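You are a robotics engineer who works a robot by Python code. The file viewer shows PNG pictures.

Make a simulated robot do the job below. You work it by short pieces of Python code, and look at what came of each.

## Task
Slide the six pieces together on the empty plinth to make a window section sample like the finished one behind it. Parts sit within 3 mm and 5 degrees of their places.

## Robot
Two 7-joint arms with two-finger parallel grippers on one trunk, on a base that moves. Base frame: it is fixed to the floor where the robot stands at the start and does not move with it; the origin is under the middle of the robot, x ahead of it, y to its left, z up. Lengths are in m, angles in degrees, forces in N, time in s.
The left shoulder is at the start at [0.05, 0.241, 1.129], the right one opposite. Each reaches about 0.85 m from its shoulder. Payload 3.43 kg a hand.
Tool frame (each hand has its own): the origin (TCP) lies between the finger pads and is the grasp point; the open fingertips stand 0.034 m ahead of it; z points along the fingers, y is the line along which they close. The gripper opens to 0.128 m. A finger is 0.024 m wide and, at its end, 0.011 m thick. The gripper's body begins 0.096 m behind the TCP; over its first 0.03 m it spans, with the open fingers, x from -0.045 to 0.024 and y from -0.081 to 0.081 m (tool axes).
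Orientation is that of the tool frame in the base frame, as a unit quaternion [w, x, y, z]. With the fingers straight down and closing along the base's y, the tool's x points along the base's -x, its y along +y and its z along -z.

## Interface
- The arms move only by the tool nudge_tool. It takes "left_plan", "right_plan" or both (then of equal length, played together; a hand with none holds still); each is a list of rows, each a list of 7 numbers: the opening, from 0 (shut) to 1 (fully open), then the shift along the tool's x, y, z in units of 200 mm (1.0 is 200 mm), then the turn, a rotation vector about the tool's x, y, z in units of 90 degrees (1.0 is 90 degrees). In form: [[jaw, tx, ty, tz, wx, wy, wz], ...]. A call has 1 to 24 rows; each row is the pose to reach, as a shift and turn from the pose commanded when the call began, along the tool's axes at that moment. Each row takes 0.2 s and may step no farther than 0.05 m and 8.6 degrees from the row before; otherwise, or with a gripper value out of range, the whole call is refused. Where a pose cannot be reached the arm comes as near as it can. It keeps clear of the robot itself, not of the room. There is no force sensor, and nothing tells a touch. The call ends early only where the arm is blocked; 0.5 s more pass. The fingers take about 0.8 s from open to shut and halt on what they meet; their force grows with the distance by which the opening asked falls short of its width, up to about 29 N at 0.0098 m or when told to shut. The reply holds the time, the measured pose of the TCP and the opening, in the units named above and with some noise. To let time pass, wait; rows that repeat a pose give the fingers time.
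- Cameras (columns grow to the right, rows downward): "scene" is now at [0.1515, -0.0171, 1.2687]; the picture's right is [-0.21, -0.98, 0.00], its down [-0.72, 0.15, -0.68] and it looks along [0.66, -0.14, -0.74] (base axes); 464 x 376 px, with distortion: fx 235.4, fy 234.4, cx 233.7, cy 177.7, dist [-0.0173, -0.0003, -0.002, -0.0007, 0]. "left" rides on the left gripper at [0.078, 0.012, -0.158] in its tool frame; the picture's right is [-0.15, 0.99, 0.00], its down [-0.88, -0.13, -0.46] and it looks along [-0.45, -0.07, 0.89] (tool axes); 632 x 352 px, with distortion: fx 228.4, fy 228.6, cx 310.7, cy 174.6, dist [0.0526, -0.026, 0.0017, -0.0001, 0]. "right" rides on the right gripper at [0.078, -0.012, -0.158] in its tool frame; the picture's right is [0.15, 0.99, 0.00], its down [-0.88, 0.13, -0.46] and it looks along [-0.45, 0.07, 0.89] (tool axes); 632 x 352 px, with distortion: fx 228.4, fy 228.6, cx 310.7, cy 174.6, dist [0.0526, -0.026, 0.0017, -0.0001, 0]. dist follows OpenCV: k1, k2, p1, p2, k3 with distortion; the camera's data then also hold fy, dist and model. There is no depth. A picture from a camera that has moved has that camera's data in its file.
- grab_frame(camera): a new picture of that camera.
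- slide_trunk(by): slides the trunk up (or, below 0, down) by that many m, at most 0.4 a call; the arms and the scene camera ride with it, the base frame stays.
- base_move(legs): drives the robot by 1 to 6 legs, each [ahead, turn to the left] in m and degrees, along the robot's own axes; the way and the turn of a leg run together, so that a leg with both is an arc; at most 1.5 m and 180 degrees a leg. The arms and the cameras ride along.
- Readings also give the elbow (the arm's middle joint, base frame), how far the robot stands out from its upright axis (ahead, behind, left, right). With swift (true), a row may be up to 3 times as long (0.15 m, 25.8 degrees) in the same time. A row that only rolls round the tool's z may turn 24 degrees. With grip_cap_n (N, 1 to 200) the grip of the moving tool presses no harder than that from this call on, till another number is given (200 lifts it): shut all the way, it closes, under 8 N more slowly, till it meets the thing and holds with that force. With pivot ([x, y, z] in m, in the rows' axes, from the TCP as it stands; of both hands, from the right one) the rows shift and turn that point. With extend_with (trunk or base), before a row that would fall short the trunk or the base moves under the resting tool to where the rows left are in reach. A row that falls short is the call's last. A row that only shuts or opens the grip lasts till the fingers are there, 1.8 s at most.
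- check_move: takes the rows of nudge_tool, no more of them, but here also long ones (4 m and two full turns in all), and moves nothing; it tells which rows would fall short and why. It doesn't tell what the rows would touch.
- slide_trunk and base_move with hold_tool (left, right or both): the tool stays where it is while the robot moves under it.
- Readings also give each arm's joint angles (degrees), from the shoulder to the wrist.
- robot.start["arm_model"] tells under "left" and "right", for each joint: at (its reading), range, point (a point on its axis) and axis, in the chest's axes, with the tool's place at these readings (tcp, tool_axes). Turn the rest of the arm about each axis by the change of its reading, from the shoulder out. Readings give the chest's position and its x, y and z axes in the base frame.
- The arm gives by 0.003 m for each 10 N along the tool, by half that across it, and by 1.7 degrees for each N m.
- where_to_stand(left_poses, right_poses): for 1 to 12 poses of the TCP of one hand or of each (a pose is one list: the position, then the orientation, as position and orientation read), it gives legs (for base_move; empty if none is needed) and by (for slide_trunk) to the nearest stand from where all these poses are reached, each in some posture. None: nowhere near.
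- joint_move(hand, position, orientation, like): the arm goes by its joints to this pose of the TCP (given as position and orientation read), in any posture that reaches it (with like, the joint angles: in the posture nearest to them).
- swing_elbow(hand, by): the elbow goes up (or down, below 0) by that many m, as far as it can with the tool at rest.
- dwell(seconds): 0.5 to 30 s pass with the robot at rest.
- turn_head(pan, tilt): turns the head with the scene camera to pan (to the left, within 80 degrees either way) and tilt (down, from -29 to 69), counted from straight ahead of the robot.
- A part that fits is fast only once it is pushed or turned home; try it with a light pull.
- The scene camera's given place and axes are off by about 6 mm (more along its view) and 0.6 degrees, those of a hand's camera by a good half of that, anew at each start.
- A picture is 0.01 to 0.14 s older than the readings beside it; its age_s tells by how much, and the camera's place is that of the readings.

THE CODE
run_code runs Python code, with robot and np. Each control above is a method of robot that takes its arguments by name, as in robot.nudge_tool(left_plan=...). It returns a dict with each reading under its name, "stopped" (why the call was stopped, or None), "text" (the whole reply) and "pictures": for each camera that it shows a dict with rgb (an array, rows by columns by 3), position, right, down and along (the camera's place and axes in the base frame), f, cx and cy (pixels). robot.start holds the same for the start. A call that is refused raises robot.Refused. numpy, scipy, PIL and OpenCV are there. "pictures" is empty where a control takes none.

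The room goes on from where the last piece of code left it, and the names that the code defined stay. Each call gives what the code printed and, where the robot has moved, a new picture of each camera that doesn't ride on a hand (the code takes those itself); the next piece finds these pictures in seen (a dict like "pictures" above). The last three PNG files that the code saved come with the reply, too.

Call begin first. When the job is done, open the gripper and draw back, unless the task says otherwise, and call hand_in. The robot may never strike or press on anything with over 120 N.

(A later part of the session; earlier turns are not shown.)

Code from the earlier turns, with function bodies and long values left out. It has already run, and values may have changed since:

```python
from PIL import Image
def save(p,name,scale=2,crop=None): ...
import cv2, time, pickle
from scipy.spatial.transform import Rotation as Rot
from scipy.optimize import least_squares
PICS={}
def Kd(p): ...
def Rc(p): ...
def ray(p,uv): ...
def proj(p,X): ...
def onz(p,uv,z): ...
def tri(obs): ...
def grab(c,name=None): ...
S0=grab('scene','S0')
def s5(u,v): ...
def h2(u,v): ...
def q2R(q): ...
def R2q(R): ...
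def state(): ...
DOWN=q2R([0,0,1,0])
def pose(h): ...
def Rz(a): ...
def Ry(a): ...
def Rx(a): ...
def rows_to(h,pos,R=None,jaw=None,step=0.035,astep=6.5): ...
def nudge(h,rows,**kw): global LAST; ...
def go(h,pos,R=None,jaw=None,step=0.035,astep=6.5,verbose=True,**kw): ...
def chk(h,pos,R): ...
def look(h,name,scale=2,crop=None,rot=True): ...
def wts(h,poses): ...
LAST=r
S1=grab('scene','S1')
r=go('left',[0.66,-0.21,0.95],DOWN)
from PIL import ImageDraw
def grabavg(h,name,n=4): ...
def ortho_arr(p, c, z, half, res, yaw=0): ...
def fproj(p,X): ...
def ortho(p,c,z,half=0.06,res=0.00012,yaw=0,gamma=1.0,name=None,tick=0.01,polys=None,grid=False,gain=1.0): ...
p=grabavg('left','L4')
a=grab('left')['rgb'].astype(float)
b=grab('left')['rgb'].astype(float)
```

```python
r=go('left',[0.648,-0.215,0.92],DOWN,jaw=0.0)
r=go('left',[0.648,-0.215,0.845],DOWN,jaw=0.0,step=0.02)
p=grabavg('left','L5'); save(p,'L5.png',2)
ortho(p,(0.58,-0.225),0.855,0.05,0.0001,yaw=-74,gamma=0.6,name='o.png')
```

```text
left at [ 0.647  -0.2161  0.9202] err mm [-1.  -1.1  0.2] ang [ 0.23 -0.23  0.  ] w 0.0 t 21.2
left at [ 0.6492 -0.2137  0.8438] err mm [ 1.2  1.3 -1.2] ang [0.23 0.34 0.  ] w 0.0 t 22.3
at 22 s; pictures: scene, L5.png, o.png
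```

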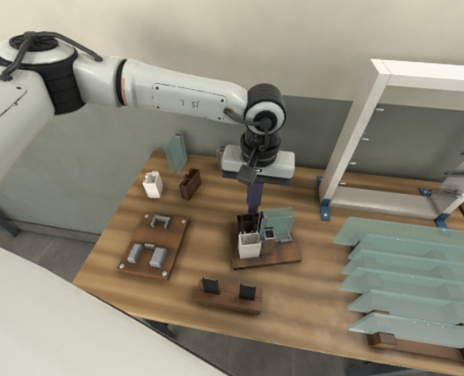

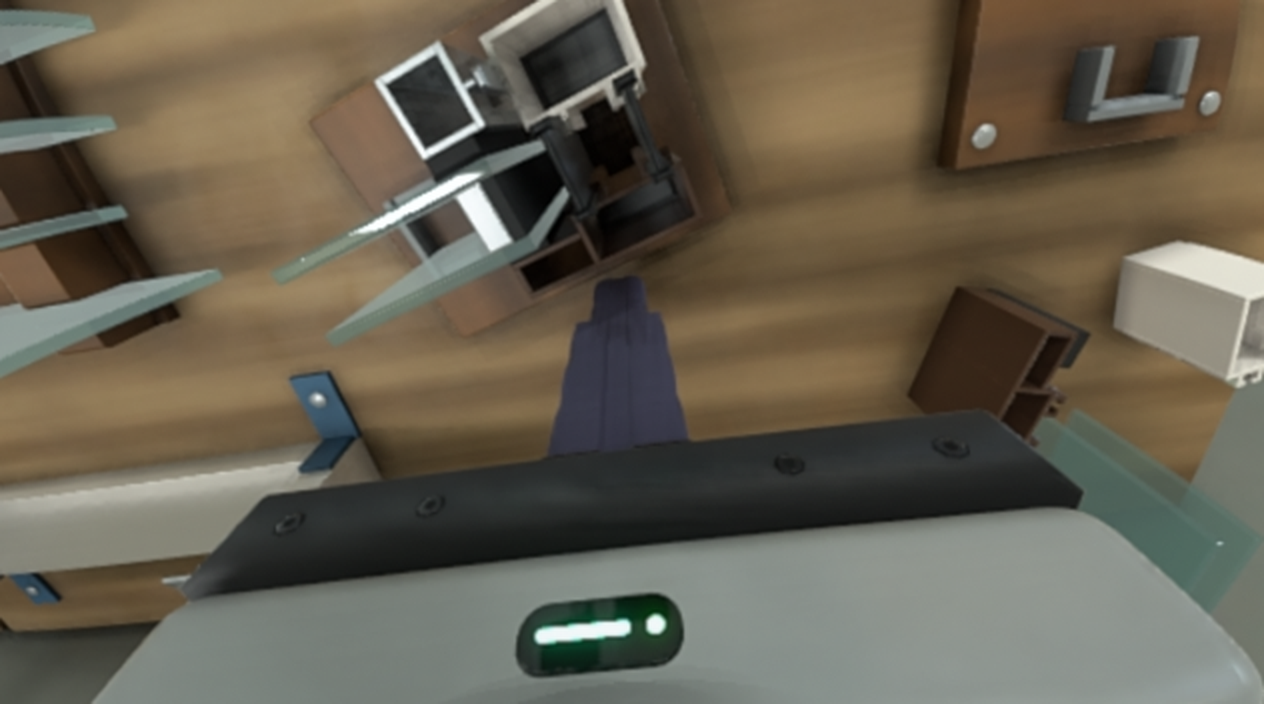

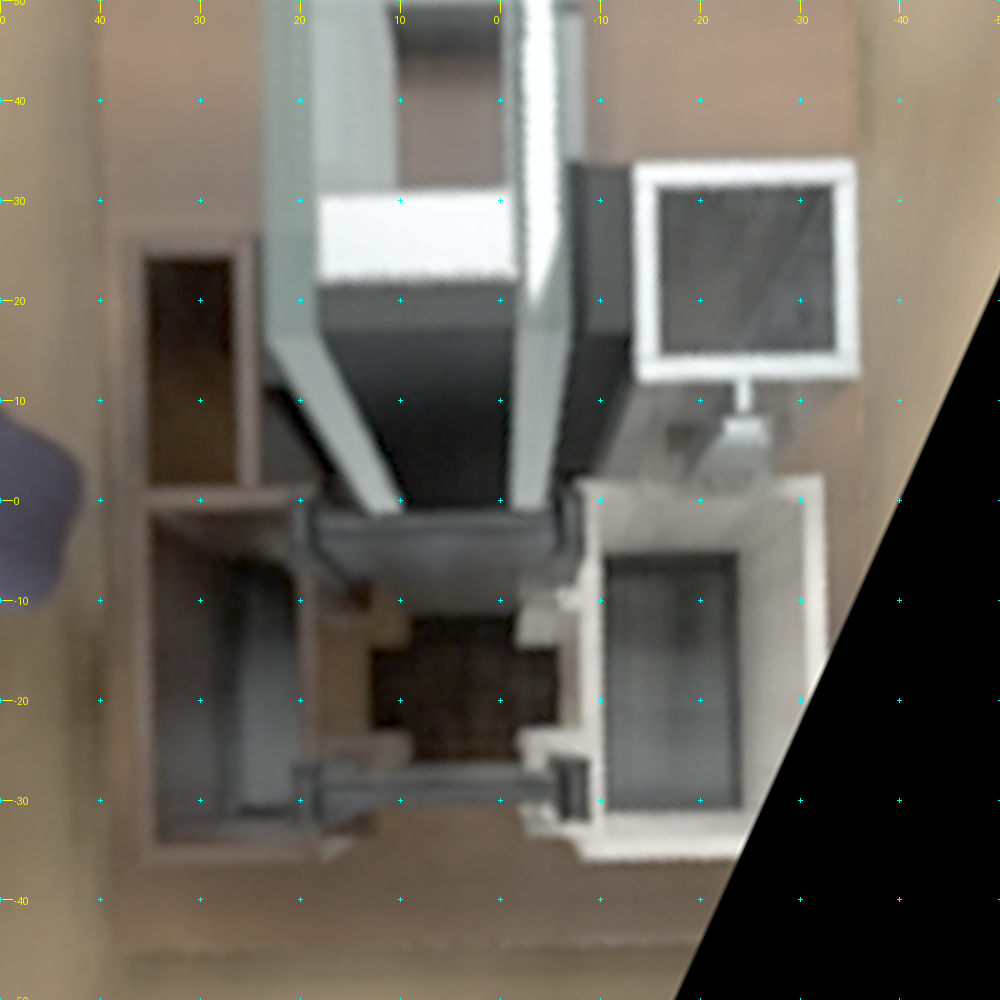

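```python
r=go('left',[0.648,-0.215,0.93],DOWN,step=0.02)
r=go('left',[0.60,-0.15,0.93],DOWN)
r=go('left',[0.60,-0.12,0.87],DOWN,step=0.02)
p=grabavg('left','L6'); save(p,'L6.png',4,(80,0,400,200))
r=go('left',[0.60,-0.12,0.94],DOWN)
chk('left',[0.52,-0.19,0.93],DOWN)
chk('left',[0.49,-0.19,0.88],DOWN)
r=go('left',[0.52,-0.19,0.94],DOWN)
p=grabavg('left','L7'); save(p,'L7.png',4,(150,0,470,220))
```

```text
left at [ 0.6463 -0.2162  0.9302] err mm [-1.7 -1.2  0.2] ang [-0.23 -0.11 -0.11] w 0.0 t 23.7
left at [ 0.6011 -0.1486  0.9308] err mm [1.1 1.4 0.8] ang [-0.34 -0.34  0.11] w 0.0 t 24.8
left at [ 0.5999 -0.1194  0.8705] err mm [-0.1  0.6  0.5] ang [ 0.11 -0.11 -0.11] w 0.0 t 26.0
left at [ 0.5993 -0.1251  0.9401] err mm [-0.7 -5.1  0.1] ang [-0.11  0.46  0.  ] w 0.0 t 26.9
every row is in reach
every row is in reach
left at [ 0.52   -0.1892  0.9357] err mm [ 0.   0.8 -4.3] ang [ 0.23 -0.34  0.  ] w 0.0 t 27.9
at 28 s; pictures: scene, L6.png, L7.png
```

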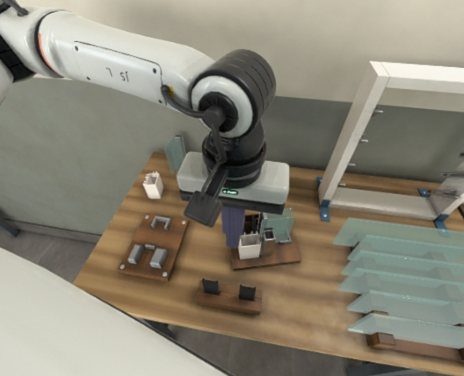

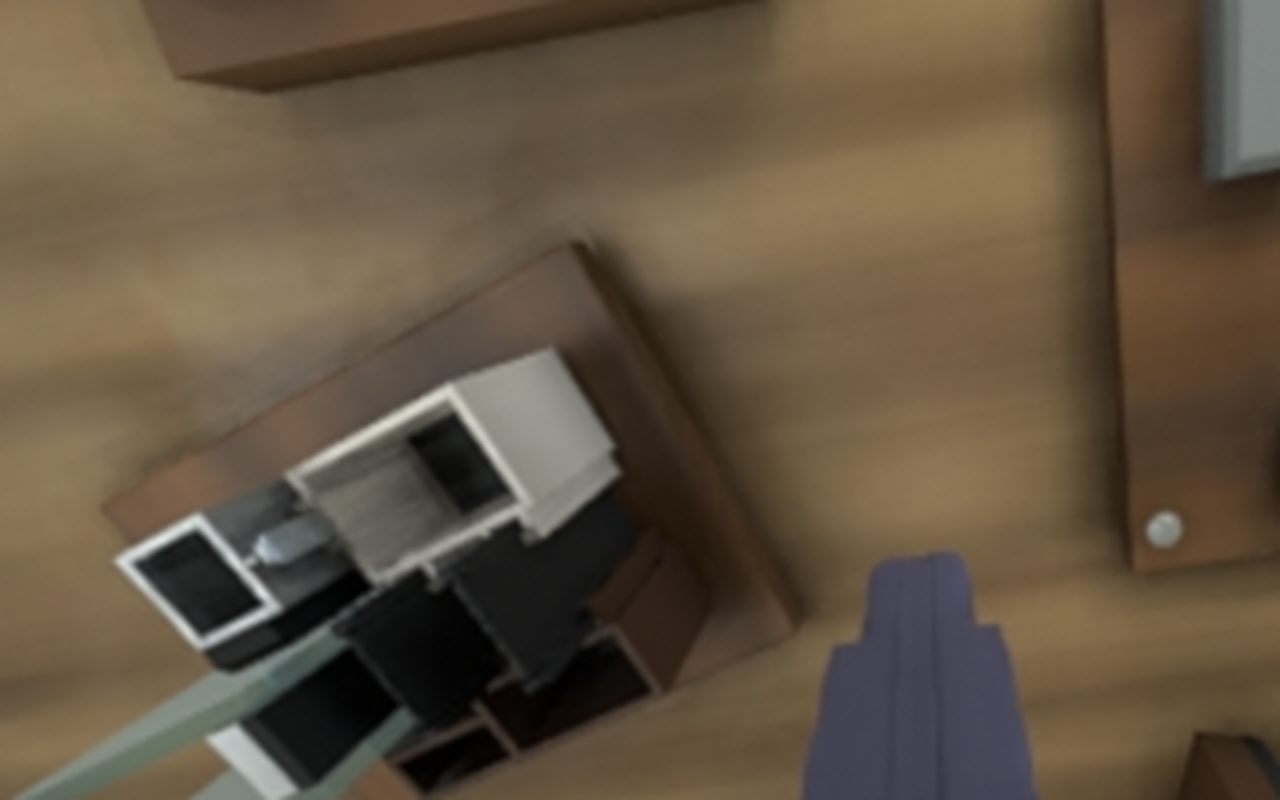

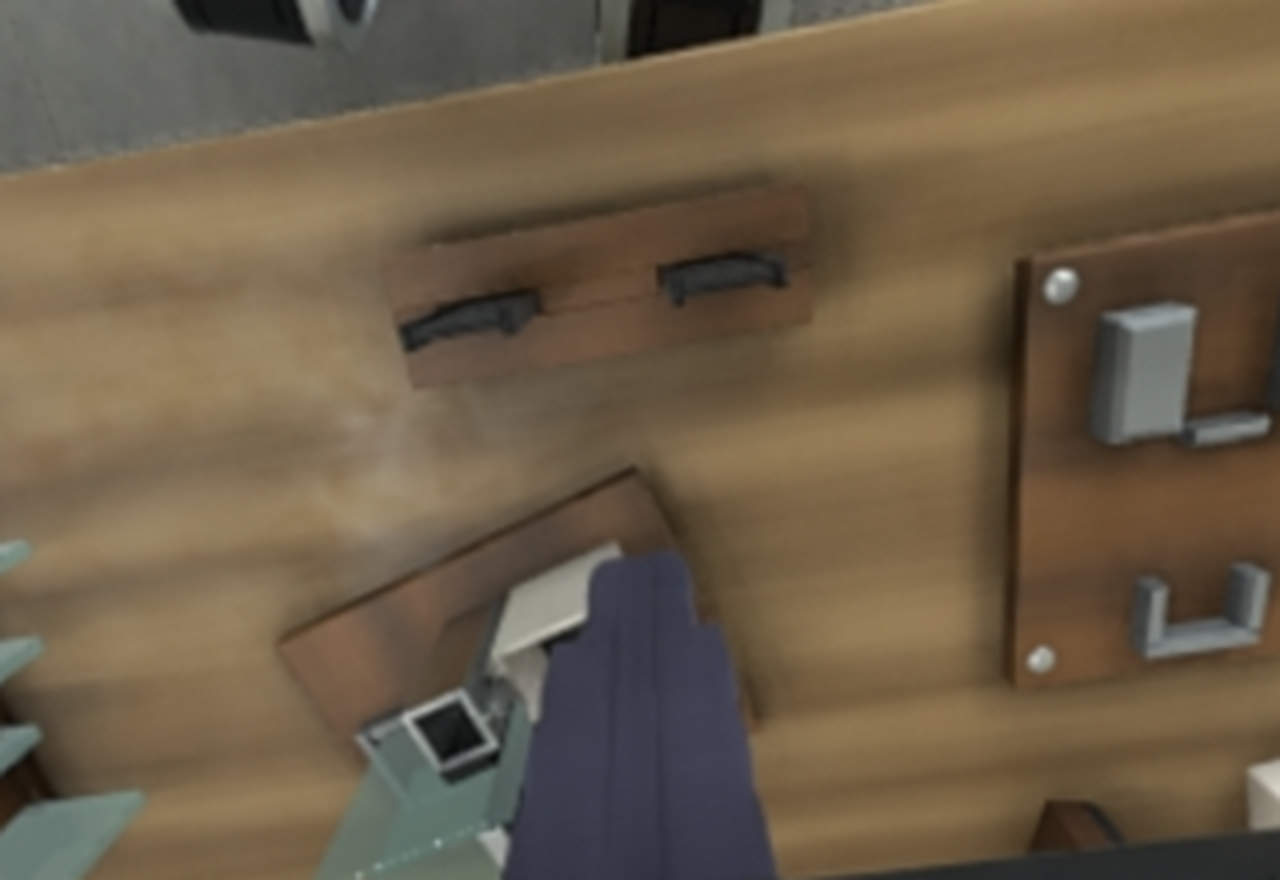

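```python
def dwell(s=0.5):
    global LAST
    LAST=robot.dwell(seconds=s); return LAST
print(pose('left')[0]); dwell(); print(pose('left')[0]); dwell(); print(pose('left')[0], LAST['chest position'])
r=go('left',[0.56,-0.01,0.95],DOWN,jaw=1.0); dwell(); print(pose('left')[0], LAST['chest position']); dwell(); print(pose('left')[0])
p=grabavg('left','C0')
r=go('left',[0.58,-0.02,0.885],DOWN); dwell(); print(pose('left')[0], LAST['chest position'])
p=grabavg('left','C1'); save(p,'C1.png',2); print(LAST['text'])
```

```text
[ 0.52   -0.1892  0.9357]
[ 0.5203 -0.1891  0.9359]
[ 0.5203 -0.189   0.9358] [0.1768, -0.2193, 1.1323]
left at [ 0.5599 -0.0098  0.9557] err mm [-0.1  0.2  5.7] ang [ 0.   -0.23 -0.11] w 0.1276 t 30.5
[ 0.5599 -0.0102  0.9556] [0.1768, -0.2193, 1.1323]
[ 0.5599 -0.0102  0.9556]
left at [ 0.5821 -0.0169  0.885 ] err mm [2.1 3.1 0. ] ang [ 0.23  0.23 -0.11] w 0.1276 t 32.6
[ 0.5822 -0.0169  0.8853] [0.1768, -0.2193, 1.1324]
time: 33.1
left_position: [0.5822, -0.0169, 0.8853]
left_orientation: [-0.001, 0.001, 1.0, 0.002]
left_width: 0.1276
left_joint angles: [96.7, 74.0, -100.0, 129.4, -90.7, 86.3, -109.9]
left_elbow: [0.4621, 0.2564, 1.1435]
right_position: [0.3127, -0.6883, 1.0933]
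right_orientation: [0.001, 0.13, 0.992, -0.001]
right_width: 0.1283
right_joint angles: [45.6, 103.3, -9.7, 121.2, -60.7, 114.9, -148.7]
right_elbow: [0.0501, -0.7503, 1.1941]
trunk travel left (down, up): [-0.3, 0.101]
robot x, y, heading: [0.1799, -0.2174, -14.9]
stands out: [0.388, 0.28, 0.597, 0.611]
chest position: [0.1768, -0.2193, 1.1324]
chest axes: [[0.9663, -0.2573, 0.0], [0.2573, 0.9663, 0.0], [0.0, 0.0, 1.0]]
head pan, tilt: [24.9, 47.1]
at 33 s; pictures: scene, C1.png
```

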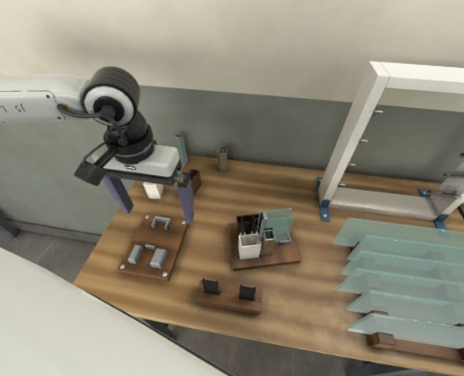

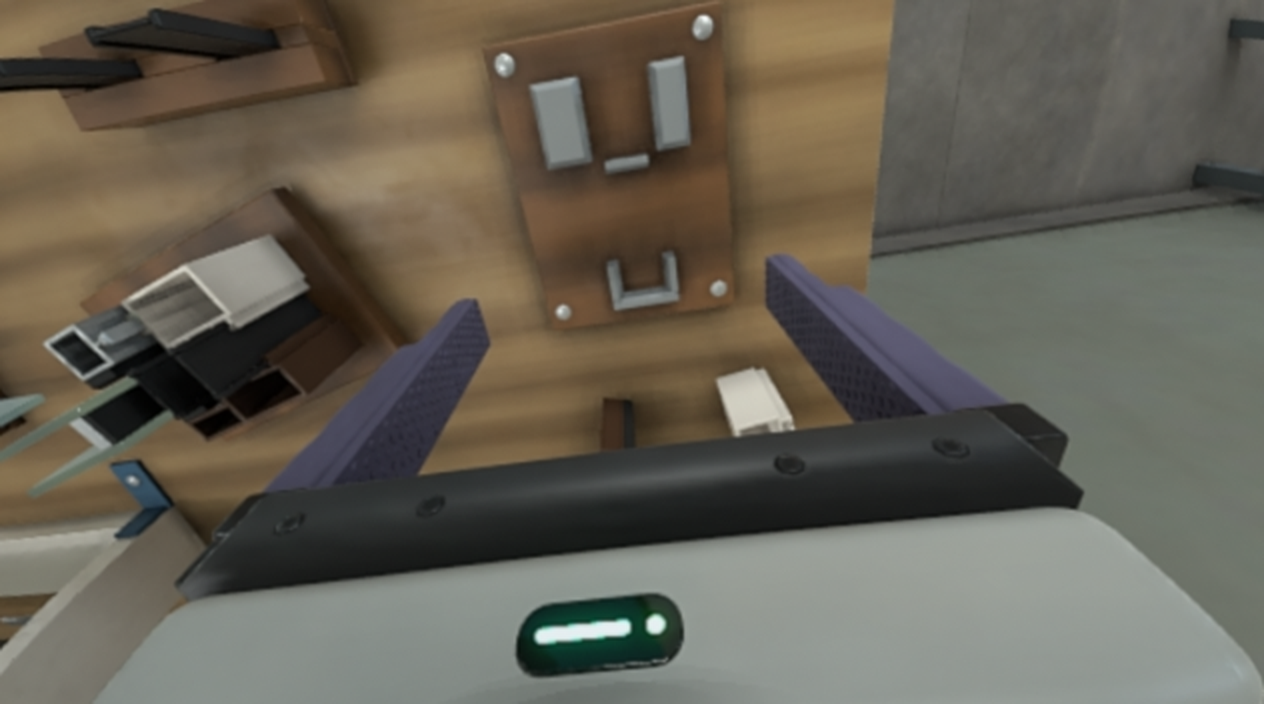

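```python
C=np.array([0.54,-0.01])
views=[(-45,0.94,0.04),(30,0.92,0.045),(60,0.97,0.03),(90,0.90,0.04),(135,0.94,0.04),(180,0.92,0.035)]
r=go('left',[0.58,-0.02,0.94],DOWN)
for i,(yw,z,d) in enumerate(views):
    a=np.radians(yw); P=[C[0]+d*np.cos(a),C[1]+d*np.sin(a),z]
    c=chk('left',P,Rz(yw)*DOWN)
    if 'every row' not in c['text']: continue
    go('left',P,Rz(yw)*DOWN); dwell()
    p=grabavg('left','C%d'%(i+2))
print(LAST['text'])
ims=[PICS[k]['rgb'] for k in ['C2','C3','C4','C5','C6','C7'] if k in PICS]
while len(ims)<6: ims.append(ims[0]*0)
Image.fromarray(np.vstack([np.hstack(ims[i:i+2]) for i in (0,2,4)])).save('m.png')
```

```text
left at [ 0.58   -0.0215  0.9419] err mm [ 0.  -1.5  1.9] ang [ 0.23  0.   -0.11] w 0.1276 t 34.0
every row is in reach
left at [ 0.5676 -0.0364  0.9366] err mm [-0.7  1.9 -3.4] ang [-0.17  0.19 -0.03] w 0.1276 t 35.9
every row is in reach
left at [0.5768 0.0116 0.9184] err mm [-2.2 -0.9 -1.6] ang [-0.44 -0.12  0.38] w 0.1276 t 39.3
every row is in reach
left at [0.556  0.0157 0.9694] err mm [ 1.  -0.3 -0.6] ang [0.35 0.07 0.1 ] w 0.1276 t 41.4
every row is in reach
left at [0.5421 0.0304 0.902 ] err mm [2.1 0.4 2. ] ang [0.16 0.16 0.08] w 0.1276 t 43.3
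every row is in reach
left at [0.5095 0.0184 0.94  ] err mm [-2.2  0.1  0. ] ang [-0.   -0.    0.08] w 0.1276 t 45.5
left hand would fall short: row 1 (row 1: joint 4 at its end (1 is at the shoulder); short by 0.024 m and 31.0 degrees; the last pose is in reach with the trunk moved by -0.05 m; with extend_with the robot looks for a place from which the rows are in reach)
time: 46.0
left_position: [0.5097, 0.0184, 0.9398]
left_orientation: [0.001, 0.923, -0.385, 0.0]
left_width: 0.1276
left_joint angles: [98.2, 88.3, -86.9, 143.8, -80.7, 96.5, 25.8]
left_elbow: [0.3936, 0.2943, 1.1382]
right_position: [0.3127, -0.6883, 1.0933]
right_orientation: [0.001, 0.13, 0.992, -0.001]
right_width: 0.1283
right_joint angles: [45.8, 103.2, -9.8, 121.3, -60.8, 115.0, -148.6]
right_elbow: [0.0542, -0.749, 1.1933]
trunk travel left (down, up): [-0.304, 0.097]
robot x, y, heading: [0.1799, -0.2174, -14.9]
stands out: [0.346, 0.28, 0.612, 0.612]
chest position: [0.1762, -0.2187, 1.1335]
chest axes: [[0.9663, -0.2573, 0.0], [0.2573, 0.9663, 0.0], [0.0, 0.0, 1.0]]
head pan, tilt: [24.9, 47.1]
at 46 s; pictures: scene, m.png
```

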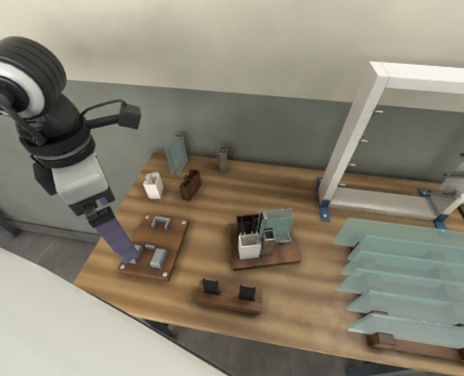

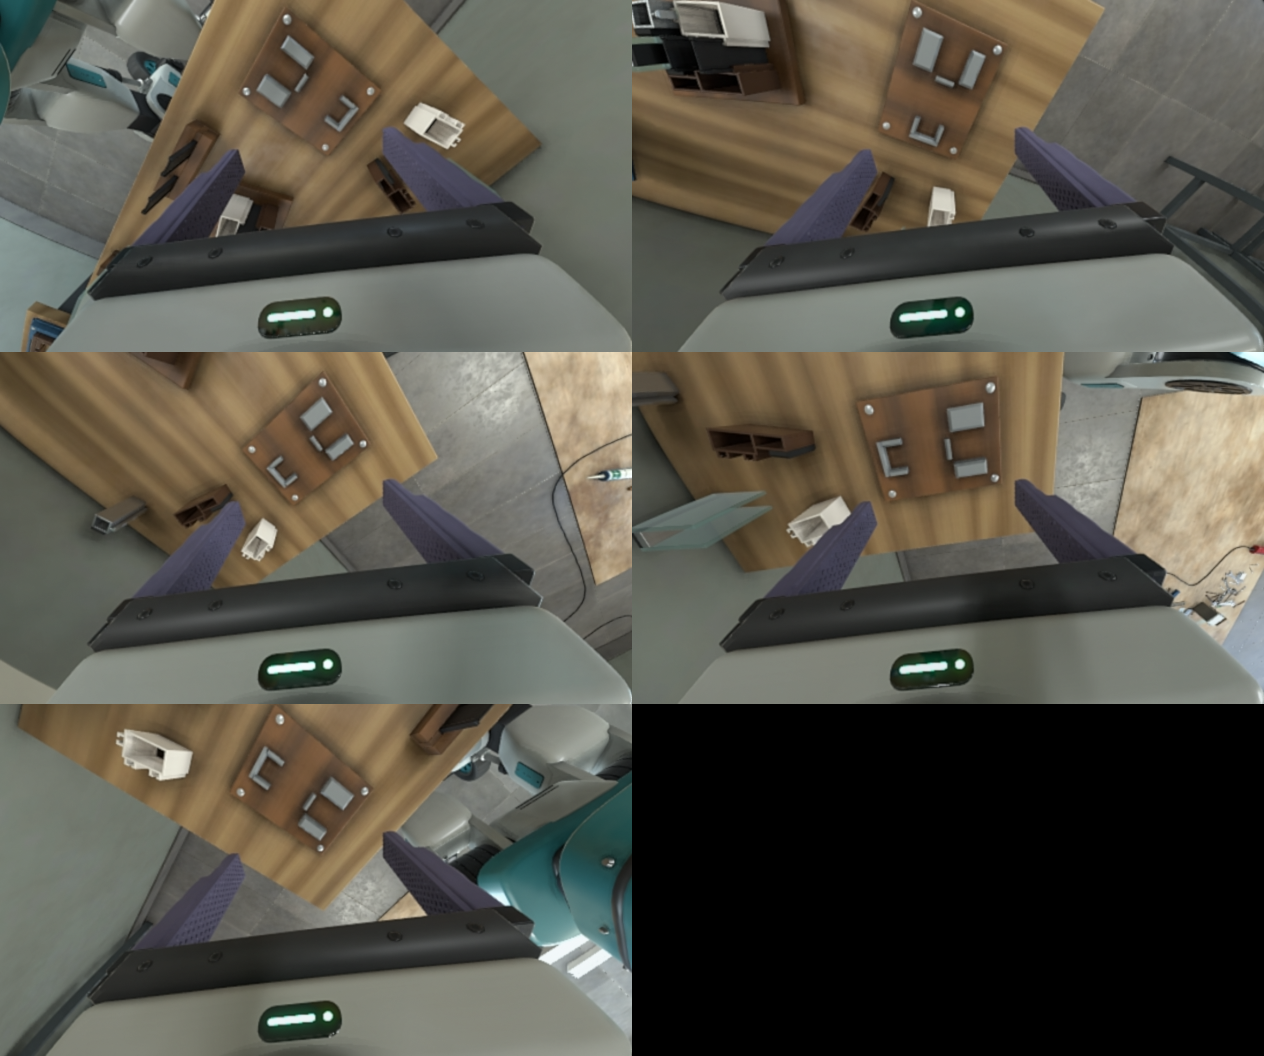

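```python
SCR=np.array([[0.481,0.037,0.79],[0.481,-0.057,0.79],[0.605,0.0366,0.79],[0.605,-0.056,0.79]])
def screw(p,X,rad=9):
    uv=fproj(p,X)[0]
    H,W=p['rgb'].shape[:2]
    for it in range(2):
        u0,v0=int(round(uv[0])),int(round(uv[1]))
        if u0<rad or v0<rad or u0>=W-rad or v0>=H-rad: return None
        w=p['rgb'][v0-rad:v0+rad+1,u0-rad:u0+rad+1].astype(float)
        # neutral-grey-ness: blue relative to brown background
        s=w[...,2]-0.45*w[...,0]
        bg=np.median(s); pk=np.percentile(s,93)
        if s.max()-bg<30: return None
        lev=bg+0.45*(s.max()-bg)
        m=np.clip((s-bg-0.1*(lev-bg))/(1.2*(lev-bg)),0,1)
        n,lab=cv2.connectedComponents((m>0.25).astype(np.uint8))
        k=lab[np.unravel_index(np.argmax(s),s.shape)]
        msk=cv2.dilate((lab==k).astype(np.uint8),np.ones((3,3)))
        m=m*msk
        yy,xx=np.mgrid[-rad:rad+1,-rad:rad+1]
        uv=np.array([u0+(m*xx).sum()/m.sum(),v0+(m*yy).sum()/m.sum()])
    return uv
OBS=[]
names=['L0','L1','L2','L3','L4','L5','L6','L7','C0','C1','C2','C3','C4','C5','C6']
tiles=[]
for n in names:
    row=[]
    for j in range(4):
        uv=screw(PICS[n],SCR[j])
        t=np.zeros((72,72,3),np.uint8)
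        if uv is not None:
            OBS.append((n,j,uv))
            M=np.array([[4,0,35.5-4*uv[0]],[0,4,35.5-4*uv[1]]]); t=cv2.warpAffine(PICS[n]['rgb'],M,(72,72),flags=cv2.INTER_CUBIC); t[35:37,35:37]=(255,0,0)
        row.append(t)
    tiles.append(np.vstack(row))
Image.fromarray(np.hstack(tiles)).save('m.png')
def corr(p,he):
    q=dict(p); R=Rc(p); q['position']=np.array(p['position'])+R@he[:3]
    R2=R@Rot.from_rotvec(he[3:6]).as_matrix(); q['right'],q['down'],q['along']=R2.T; return q
def res(x,O):
    X=x[6:18].reshape(4,3)
    return np.concatenate([fproj(corr(PICS[n],x[:6]),X[j])[0]-uv for n,j,uv in O]+[x[:3]/0.004*0.3,x[3:6]/0.007*0.3])
sol=least_squares(res,np.r_[np.zeros(6),SCR.ravel()],args=(OBS,),loss='soft_l1',f_scale=0.5)
print(sol.x[:3]*1000,np.degrees(sol.x[3:6])); print(sol.x[6:].reshape(4,3))
rr=res(sol.x,OBS)[:-6].reshape(-1,2)
for n in names: print(n,[ (j,tuple(np.round(rr[i],2))) for i,(m,j,uv) in enumerate(OBS) if m==n].__repr__().replace('np.float64',''))
```

```text
[-0.9635  0.8817  1.1579] [-0.3618  0.3725  0.1734]
[[ 0.4783  0.0369  0.7907]
 [ 0.4794 -0.0552  0.7905]
 [ 0.6037  0.0383  0.7907]
 [ 0.6045 -0.054   0.7905]]
L0 [(0, ((0.06), (-0.05))), (1, ((-0.02), (-0.06))), (2, ((0.2), (0.03))), (3, ((0.25), (-0.01)))]
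L1 [(0, ((-0.03), (-1.08))), (1, ((-0.09), (-0.93))), (2, ((0.14), (-0.82))), (3, ((0.23), (-0.81)))]
L2 [(1, ((-0.07), (-0.15))), (2, ((0.04), (-0.06))), (3, ((0.15), (0.03)))]
L3 [(2, ((0.54), (0.02))), (3, ((0.47), (-0.01)))]
L4 [(2, ((-1.21), (0.29))), (3, ((-0.94), (0.01)))]
L5 [(2, ((0.18), (-1.2))), (3, ((0.09), (-1.56)))]
L6 [(2, ((-0.71), (0.01))), (3, ((-0.47), (0.09)))]
L7 [(0, ((-0.12), (0.5))), (1, ((-0.0), (0.47))), (2, ((-0.12), (0.58))), (3, ((-0.19), (0.47)))]
C0 [(0, ((0.01), (0.32))), (1, ((0.01), (0.24))), (2, ((0.01), (0.25))), (3, ((0.02), (0.25)))]
C1 [(0, ((1.23), (-0.08))), (1, ((1.28), (-0.01))), (2, ((0.97), (-0.05))), (3, ((1.1), (-0.08)))]
C2 [(0, ((-0.95), (0.31))), (1, ((-0.87), (0.54))), (2, ((-0.38), (0.49))), (3, ((-0.52), (0.63)))]
C3 [(0, ((0.17), (0.11))), (1, ((0.11), (0.02))), (2, ((0.27), (0.11))), (3, ((0.18), (0.26)))]
C4 [(0, ((0.32), (-1.01))), (1, ((0.34), (-1.22))), (2, ((0.29), (-0.66))), (3, ((0.29), (-0.93)))]
C5 [(0, ((-1.05), (0.44))), (1, ((-1.26), (0.53))), (2, ((-0.77), (0.68))), (3, ((-1.1), (0.55)))]
C6 [(0, ((0.19), (-0.32))), (1, ((0.12), (-0.31))), (2, ((-0.01), (-0.16))), (3, ((0.12), (-0.38)))]
at 46 s; pictures: m.png
```

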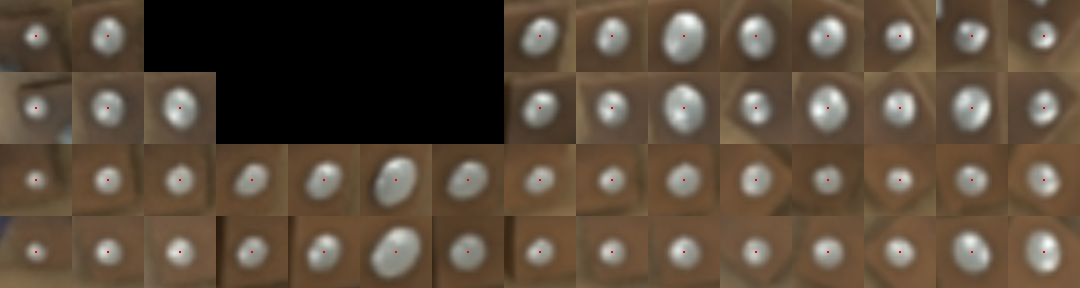

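```python
# bundle with per-view pose errors
vn=sorted(set(n for n,j,uv in OBS))
def corr2(p,he,e):
    q=corr(p,he); R=Rc(q); 
    q['position']=q['position']+e[:3]
    R2=Rot.from_rotvec(e[3:]).as_matrix()@R; q['right'],q['down'],q['along']=R2.T; return q
SP,SR=0.0007,np.radians(0.15)
def res2(x):
    X=x[6:18].reshape(4,3); E=x[18:].reshape(-1,6); out=[]
    for i,n in enumerate(vn):
        q=corr2(PICS[n],x[:6],E[i])
        for m,j,uv in OBS:
            if m==n: out.append((fproj(q,X[j])[0]-uv)/0.12)
        out.append(E[i,:3]/SP); out.append(E[i,3:]/SR)
    out+= [x[:3]/0.003,x[3:6]/0.006,(X[:,2]-X[:,2].mean())/0.00005]
    return np.concatenate(out)
s2=least_squares(res2,np.r_[sol.x,np.zeros(6*len(vn))])
HE=s2.x[:6]; SCR=s2.x[6:18].reshape(4,3); print(HE[:3]*1000,np.degrees(HE[3:]),'\n',SCR,s2.cost)
print(np.c_[s2.x[18:].reshape(-1,6)[:,:3]*1000,np.degrees(s2.x[18:].reshape(-1,6)[:,3:])].round(2))
def reg(p,use=range(4),verbose=False):
    q0=corr(p,HE); O=[]
    for j in use:
        uv=screw(q0,SCR[j])
        if uv is not None and np.linalg.norm(uv-fproj(q0,SCR[j])[0])<4: O.append((j,uv))
    if not O: 
        if verbose: print('no screws')
        return q0
    f=lambda e: np.concatenate([(fproj(corr2(p,HE,e),SCR[j])[0]-uv)/0.12 for j,uv in O]+[e[:3]/SP,e[3:]/SR])
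    s=least_squares(f,np.zeros(6),loss='soft_l1',f_scale=2)
    if verbose: print('reg',[j for j,_ in O],np.round(s.x[:3]*1000,2),np.round(np.degrees(s.x[3:]),2),'res px',np.round(s.fun[:-6]*0.12,2))
    return corr2(p,HE,s.x)
PC=SCR.mean(0); dv=(SCR[2]+SCR[3]-SCR[0]-SCR[1]); dv2=(SCR[0]+SCR[2]-SCR[1]-SCR[3]); PYAW=np.degrees(np.arctan2(dv[1],dv[0])); print(PC,PYAW,np.degrees(np.arctan2(-dv2[0],dv2[1])),np.linalg.norm(dv)/2,np.linalg.norm(dv2)/2)
r=go('left',[0.56,0.0,0.94],Rz(45)*DOWN)
r=go('left',[0.575,-0.02,0.93],DOWN)
r=go('left',[0.56,-0.02,0.835],DOWN,step=0.02); dwell()
p=grabavg('left','C8'); q=reg(p,verbose=True); save(p,'C8.png',2)
ortho(q,PC,0.805,(0.07,0.055),0.00011,yaw=PYAW,gamma=0.8,name='o.png')
```

```text
[-0.3096  1.5508  0.7683] [-0.2599  0.2815  0.019 ] 
 [[ 0.4783  0.0367  0.7913]
 [ 0.4795 -0.0553  0.7913]
 [ 0.6035  0.0382  0.7913]
 [ 0.6045 -0.054   0.7913]] 15.308801529277398
[[ 0.21  0.03 -0.06 -0.   -0.06 -0.03]
 [ 0.14  0.55 -0.3   0.11 -0.01  0.01]
 [-0.24 -0.41  1.   -0.11 -0.    0.01]
 [ 0.1   0.22  0.06  0.   -0.    0.04]
 [-0.42 -0.24 -0.27 -0.04  0.11  0.02]
 [ 0.61  0.13 -0.13  0.05 -0.12  0.03]
 [-0.13 -0.15 -0.22 -0.04 -0.    0.02]
 [-0.03  0.    0.17  0.02 -0.01  0.05]
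 [-0.27  0.01 -0.46  0.03  0.11  0.08]
 [ 0.07  0.09 -0.12  0.01 -0.    0.03]
 [ 0.2   0.32  0.1   0.08 -0.06 -0.01]
 [ 0.04 -0.13 -0.18 -0.07 -0.01 -0.1 ]
 [-0.68 -0.06  0.01  0.04  0.12 -0.08]
 [ 0.18 -0.22 -0.11 -0.08 -0.03  0.03]
 [ 0.23 -0.15  0.54  0.01 -0.11 -0.07]]
[ 0.5415 -0.0086  0.7913] 0.6426578865949204 0.6928482351377866 0.125098627057171 0.09212153331166936
left at [0.5605 0.0004 0.9408] err mm [0.5 0.4 0.8] ang [0.11 0.04 0.28] w 0.1276 t 49.3
left at [ 0.5743 -0.0214  0.9285] err mm [-0.7 -1.4 -1.5] ang [-0.11 -0.11 -0.11] w 0.1276 t 51.1
left at [ 0.5605 -0.0195  0.8372] err mm [0.5 0.5 2.2] ang [-0.11 -0.11  0.11] w 0.1276 t 52.4
reg [0, 1, 2, 3] [-0.02  0.3   0.86] [0.02 0.01 0.04] res px [ 0.04  0.02 -0.05 -0.01  0.01 -0.03  0.01  0.02]
at 53 s; pictures: scene, C8.png, o.png
```

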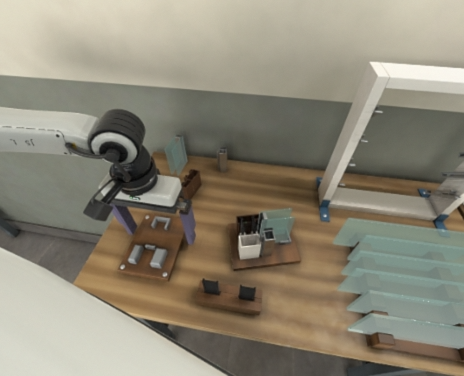

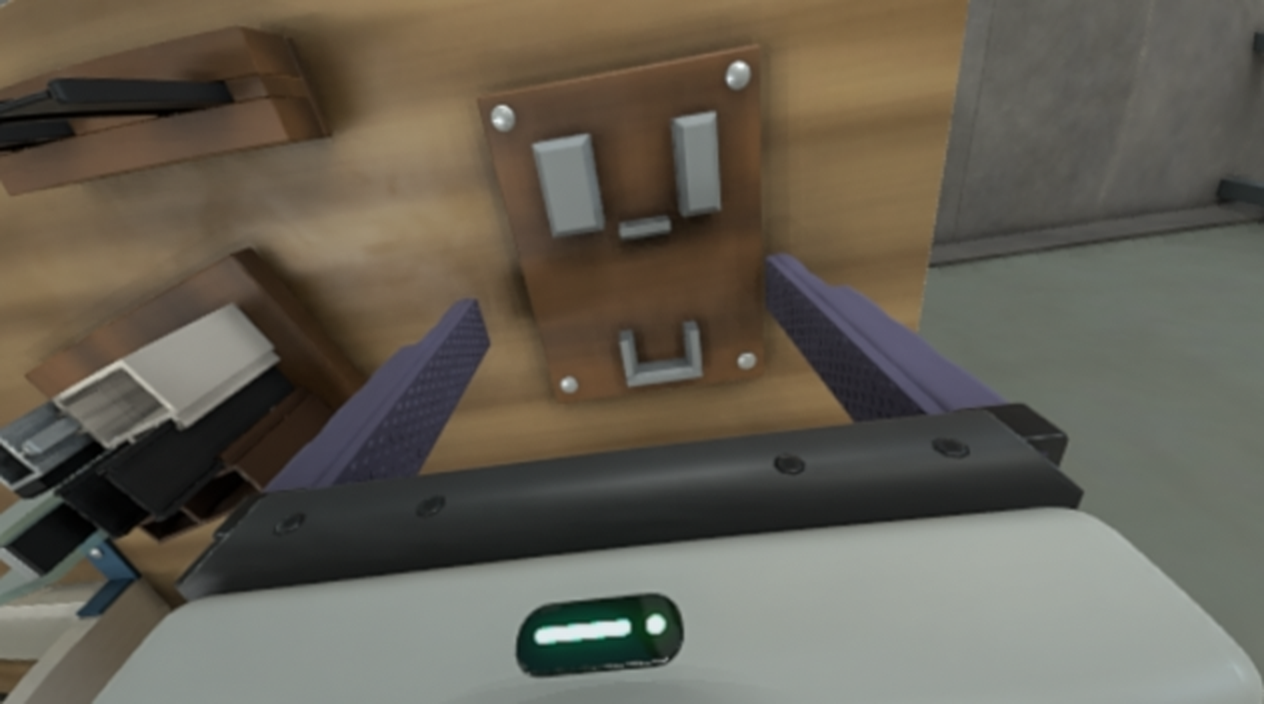

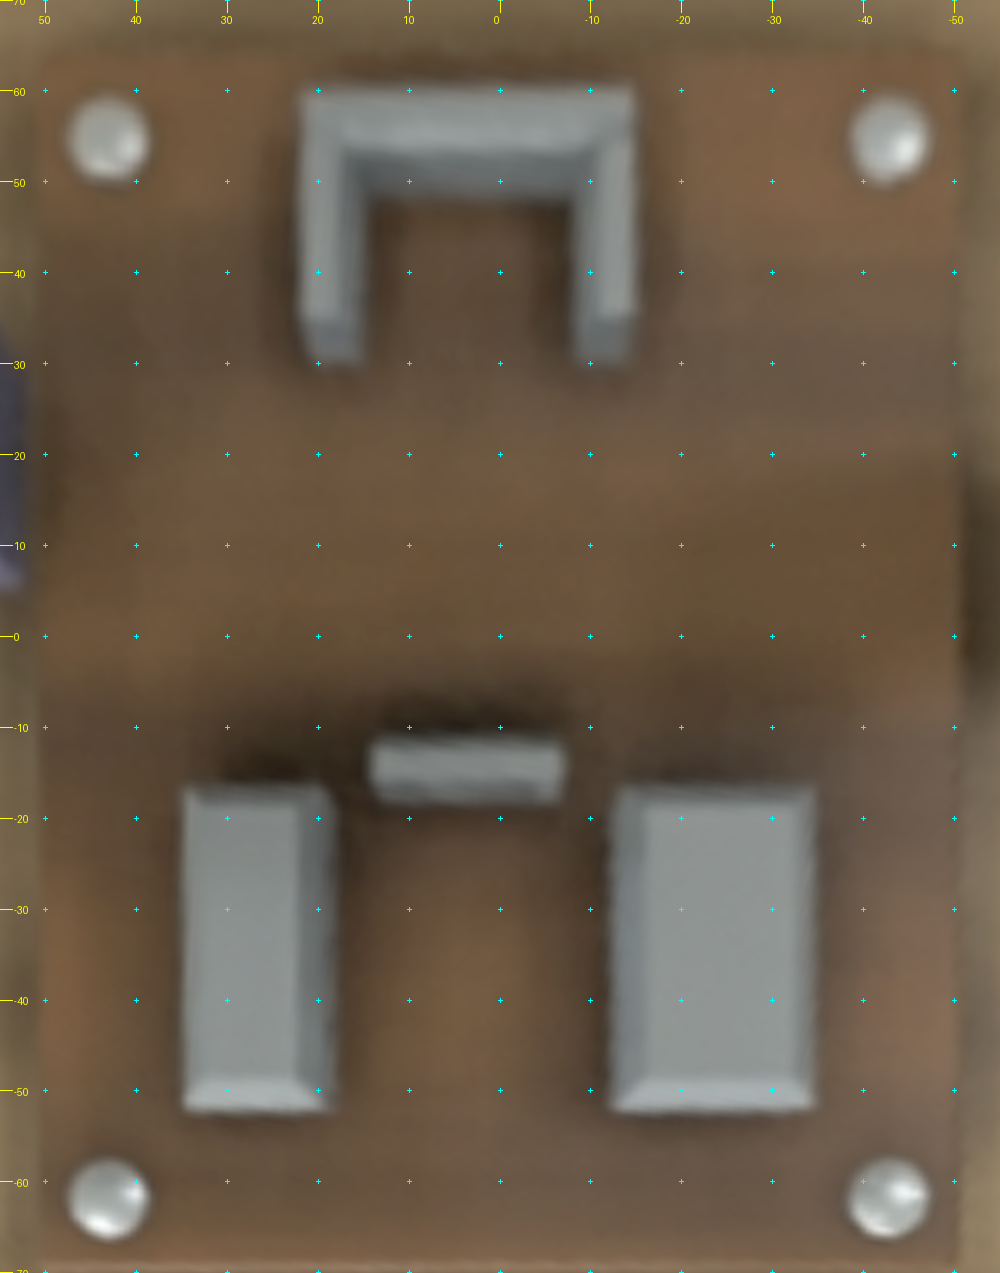

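```python
r=go('left',[0.56,-0.02,0.95],DOWN,step=0.03)
r=go('left',[0.68,0.02,0.95],Rz(45)*DOWN)
r=go('left',[0.72,0.07,0.94],Rz(90)*DOWN); dwell()
p=grabavg('left','P1'); save(p,'P1.png',2)
q=reg(p,verbose=True)
ortho(q,(0.74,-0.02),0.84,0.115,0.00022,gamma=0.8,name='o.png')
print(LAST['text'])
```

```text
left at [ 0.5626 -0.0197  0.9499] err mm [ 2.6  0.3 -0.1] ang [0. 0. 0.] w 0.1276 t 54.6
left at [0.6772 0.0184 0.9491] err mm [-2.8 -1.6 -0.9] ang [-0.13  0.32  0.18] w 0.1276 t 56.6
left at [0.7196 0.0722 0.9385] err mm [-0.4  2.2 -1.5] ang [ 0.16 -0.32 -0.16] w 0.1276 t 58.5
reg [0, 2] [0.54 0.49 0.13] [ 0.13 -0.08  0.02] res px [ 0.02 -0.02 -0.03  0.04]
time: 59.0
left_position: [0.7196, 0.0721, 0.9386]
left_orientation: [0.004, -0.706, 0.709, -0.002]
left_width: 0.1276
left_joint angles: [97.8, 70.9, -92.7, 95.8, -87.4, 94.1, -50.5]
left_elbow: [0.4759, 0.2495, 1.1503]
right_position: [0.3121, -0.6878, 1.0935]
right_orientation: [0.001, 0.13, 0.992, -0.001]
right_width: 0.1283
right_joint angles: [46.9, 103.4, -11.4, 121.7, -61.0, 114.5, -148.8]
right_elbow: [0.0482, -0.7494, 1.1963]
trunk travel left (down, up): [-0.304, 0.097]
robot x, y, heading: [0.1799, -0.2174, -14.9]
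stands out: [0.532, 0.28, 0.587, 0.612]
chest position: [0.1769, -0.2178, 1.1375]
chest axes: [[0.9663, -0.2573, 0.0], [0.2573, 0.9663, 0.0], [0.0, 0.0, 1.0]]
head pan, tilt: [24.9, 47.1]
at 59 s; pictures: scene, P1.png, o.png
```

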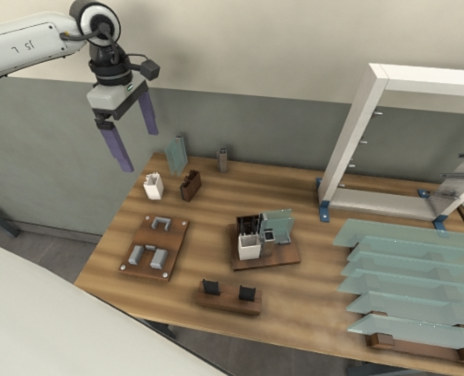

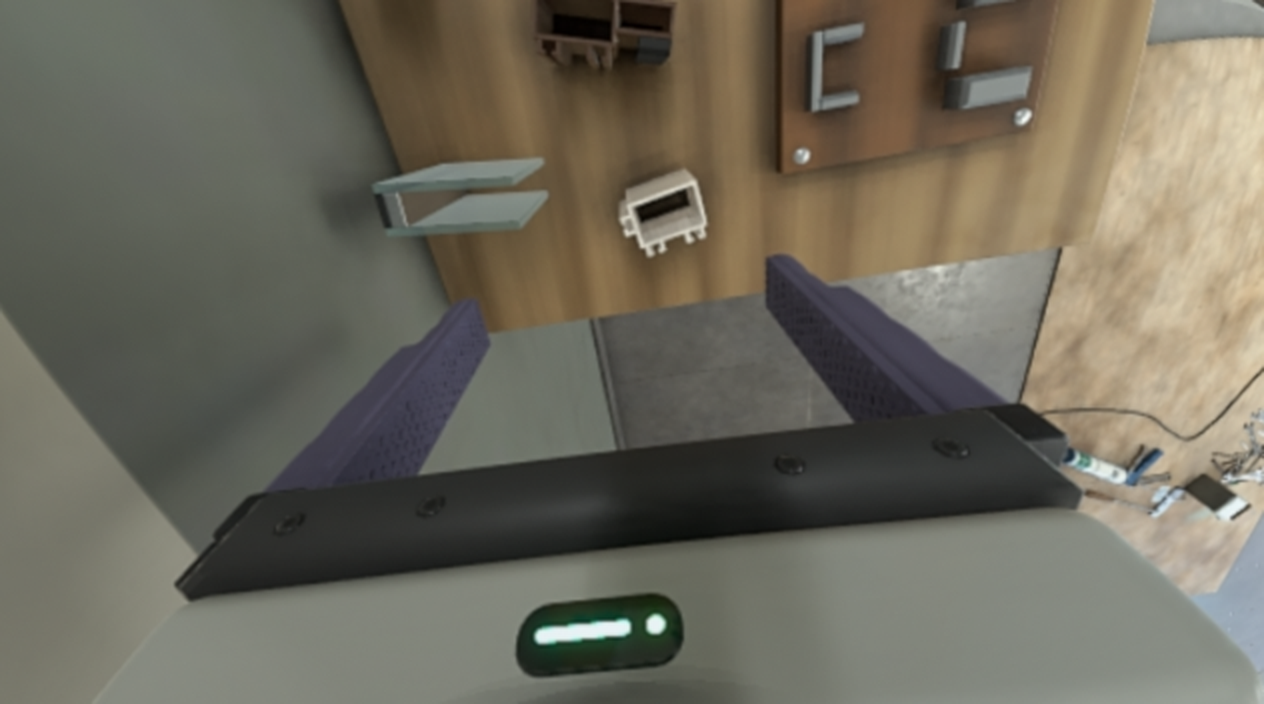

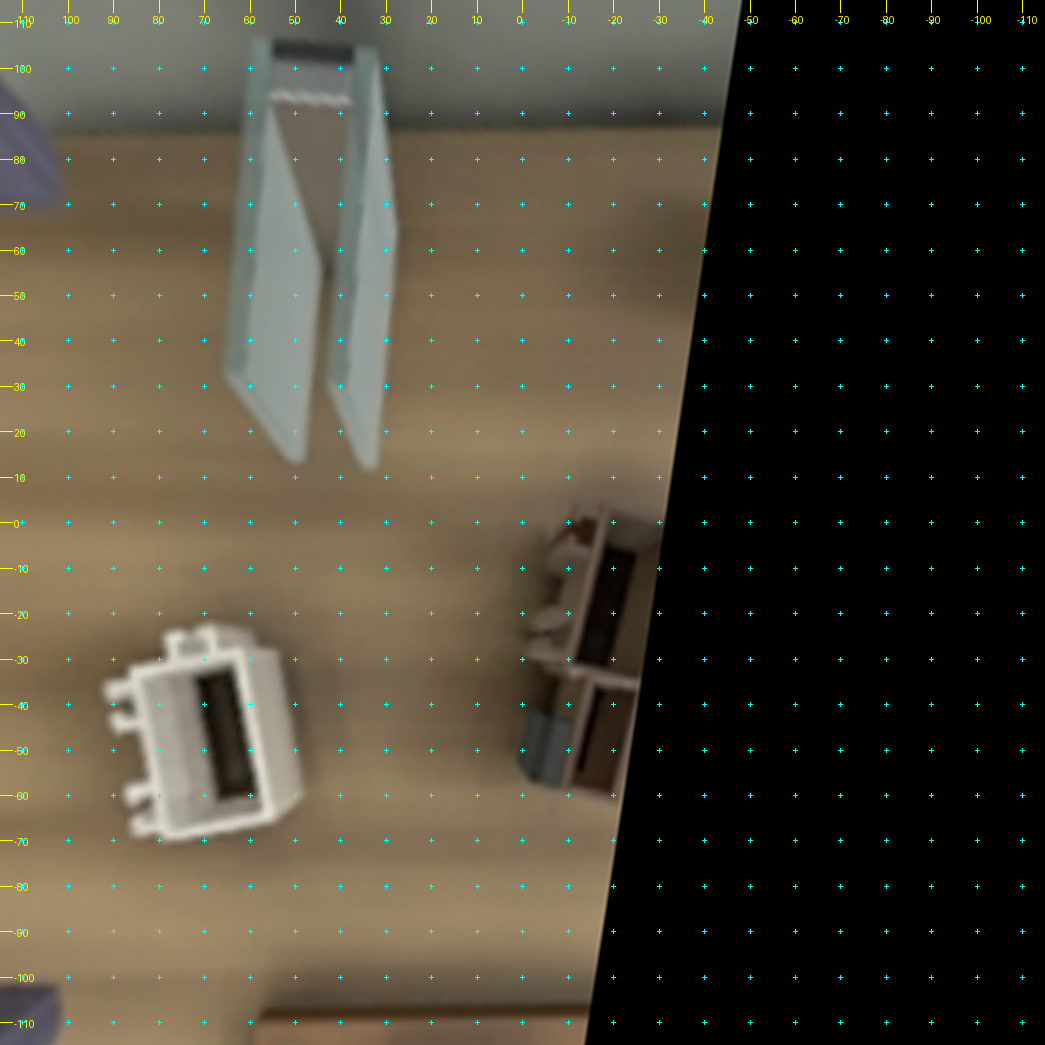

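```python
q=reg(PICS['P1'])
def plane(p,a,b):
    o,v1=ray(p,a); _,v2=ray(p,b); n=np.cross(v1,v2); n/=np.linalg.norm(n); return n,n@o
n1,d1=plane(q,h2(2,287),h2(195,552))
n2,d2=plane(S1,(5,73.5),(345,101.5))
n3,d3=plane(S0,(165,66),(310,53))
for (na,da),(nb,db) in [((n1,d1),(n2,d2)),((n1,d1),(n3,d3))]:
    for y in (-0.1,0.1):
        print(np.linalg.solve(np.array([na,nb,[0,1,0]]),[da,db,y]))
print('back edge',onz(q,h2(340,2),0.78),onz(q,h2(448,298),0.78))
print('left edge',onz(q,h2(500,331),0.78),onz(q,h2(1080,245),0.78))
r=go('left',[0.70,0.115,0.93],Rz(90)*DOWN,jaw=0)
r=go('left',[0.70,0.118,0.83],Rz(90)*DOWN,jaw=0,step=0.02); dwell()
p=grabavg('left','P2'); save(p,'P2.png',2)
q=reg(p,verbose=True)
ortho(q,(0.694,0.052),0.843,0.035,0.00007,yaw=10,gamma=1.2,name='o.png',tick=0.005)
```

```text
[ 0.8296 -0.1     1.0099]
[0.8646 0.1    0.9919]
[ 0.8421 -0.1     1.0014]
[0.8673 0.1    0.9901]
back edge [ 0.8544 -0.0768  0.78  ] [0.8531 0.0989 0.78  ]
left edge [0.8228 0.1305 0.78  ] [0.4128 0.1261 0.78  ]
left at [0.703  0.1148 0.9298] err mm [ 3.  -0.2 -0.2] ang [0.24 0.24 0.16] w 0.0184 t 60.4
left at [0.6987 0.118  0.8314] err mm [-1.3  0.   1.4] ang [-0.24  0.24  0.08] w 0.0 t 61.8
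reg [2] [ 0.62  1.1  -0.27] [ 0.16 -0.12 -0.06] res px [-0.01  0.01]
at 62 s; pictures: scene, P2.png, o.png
```

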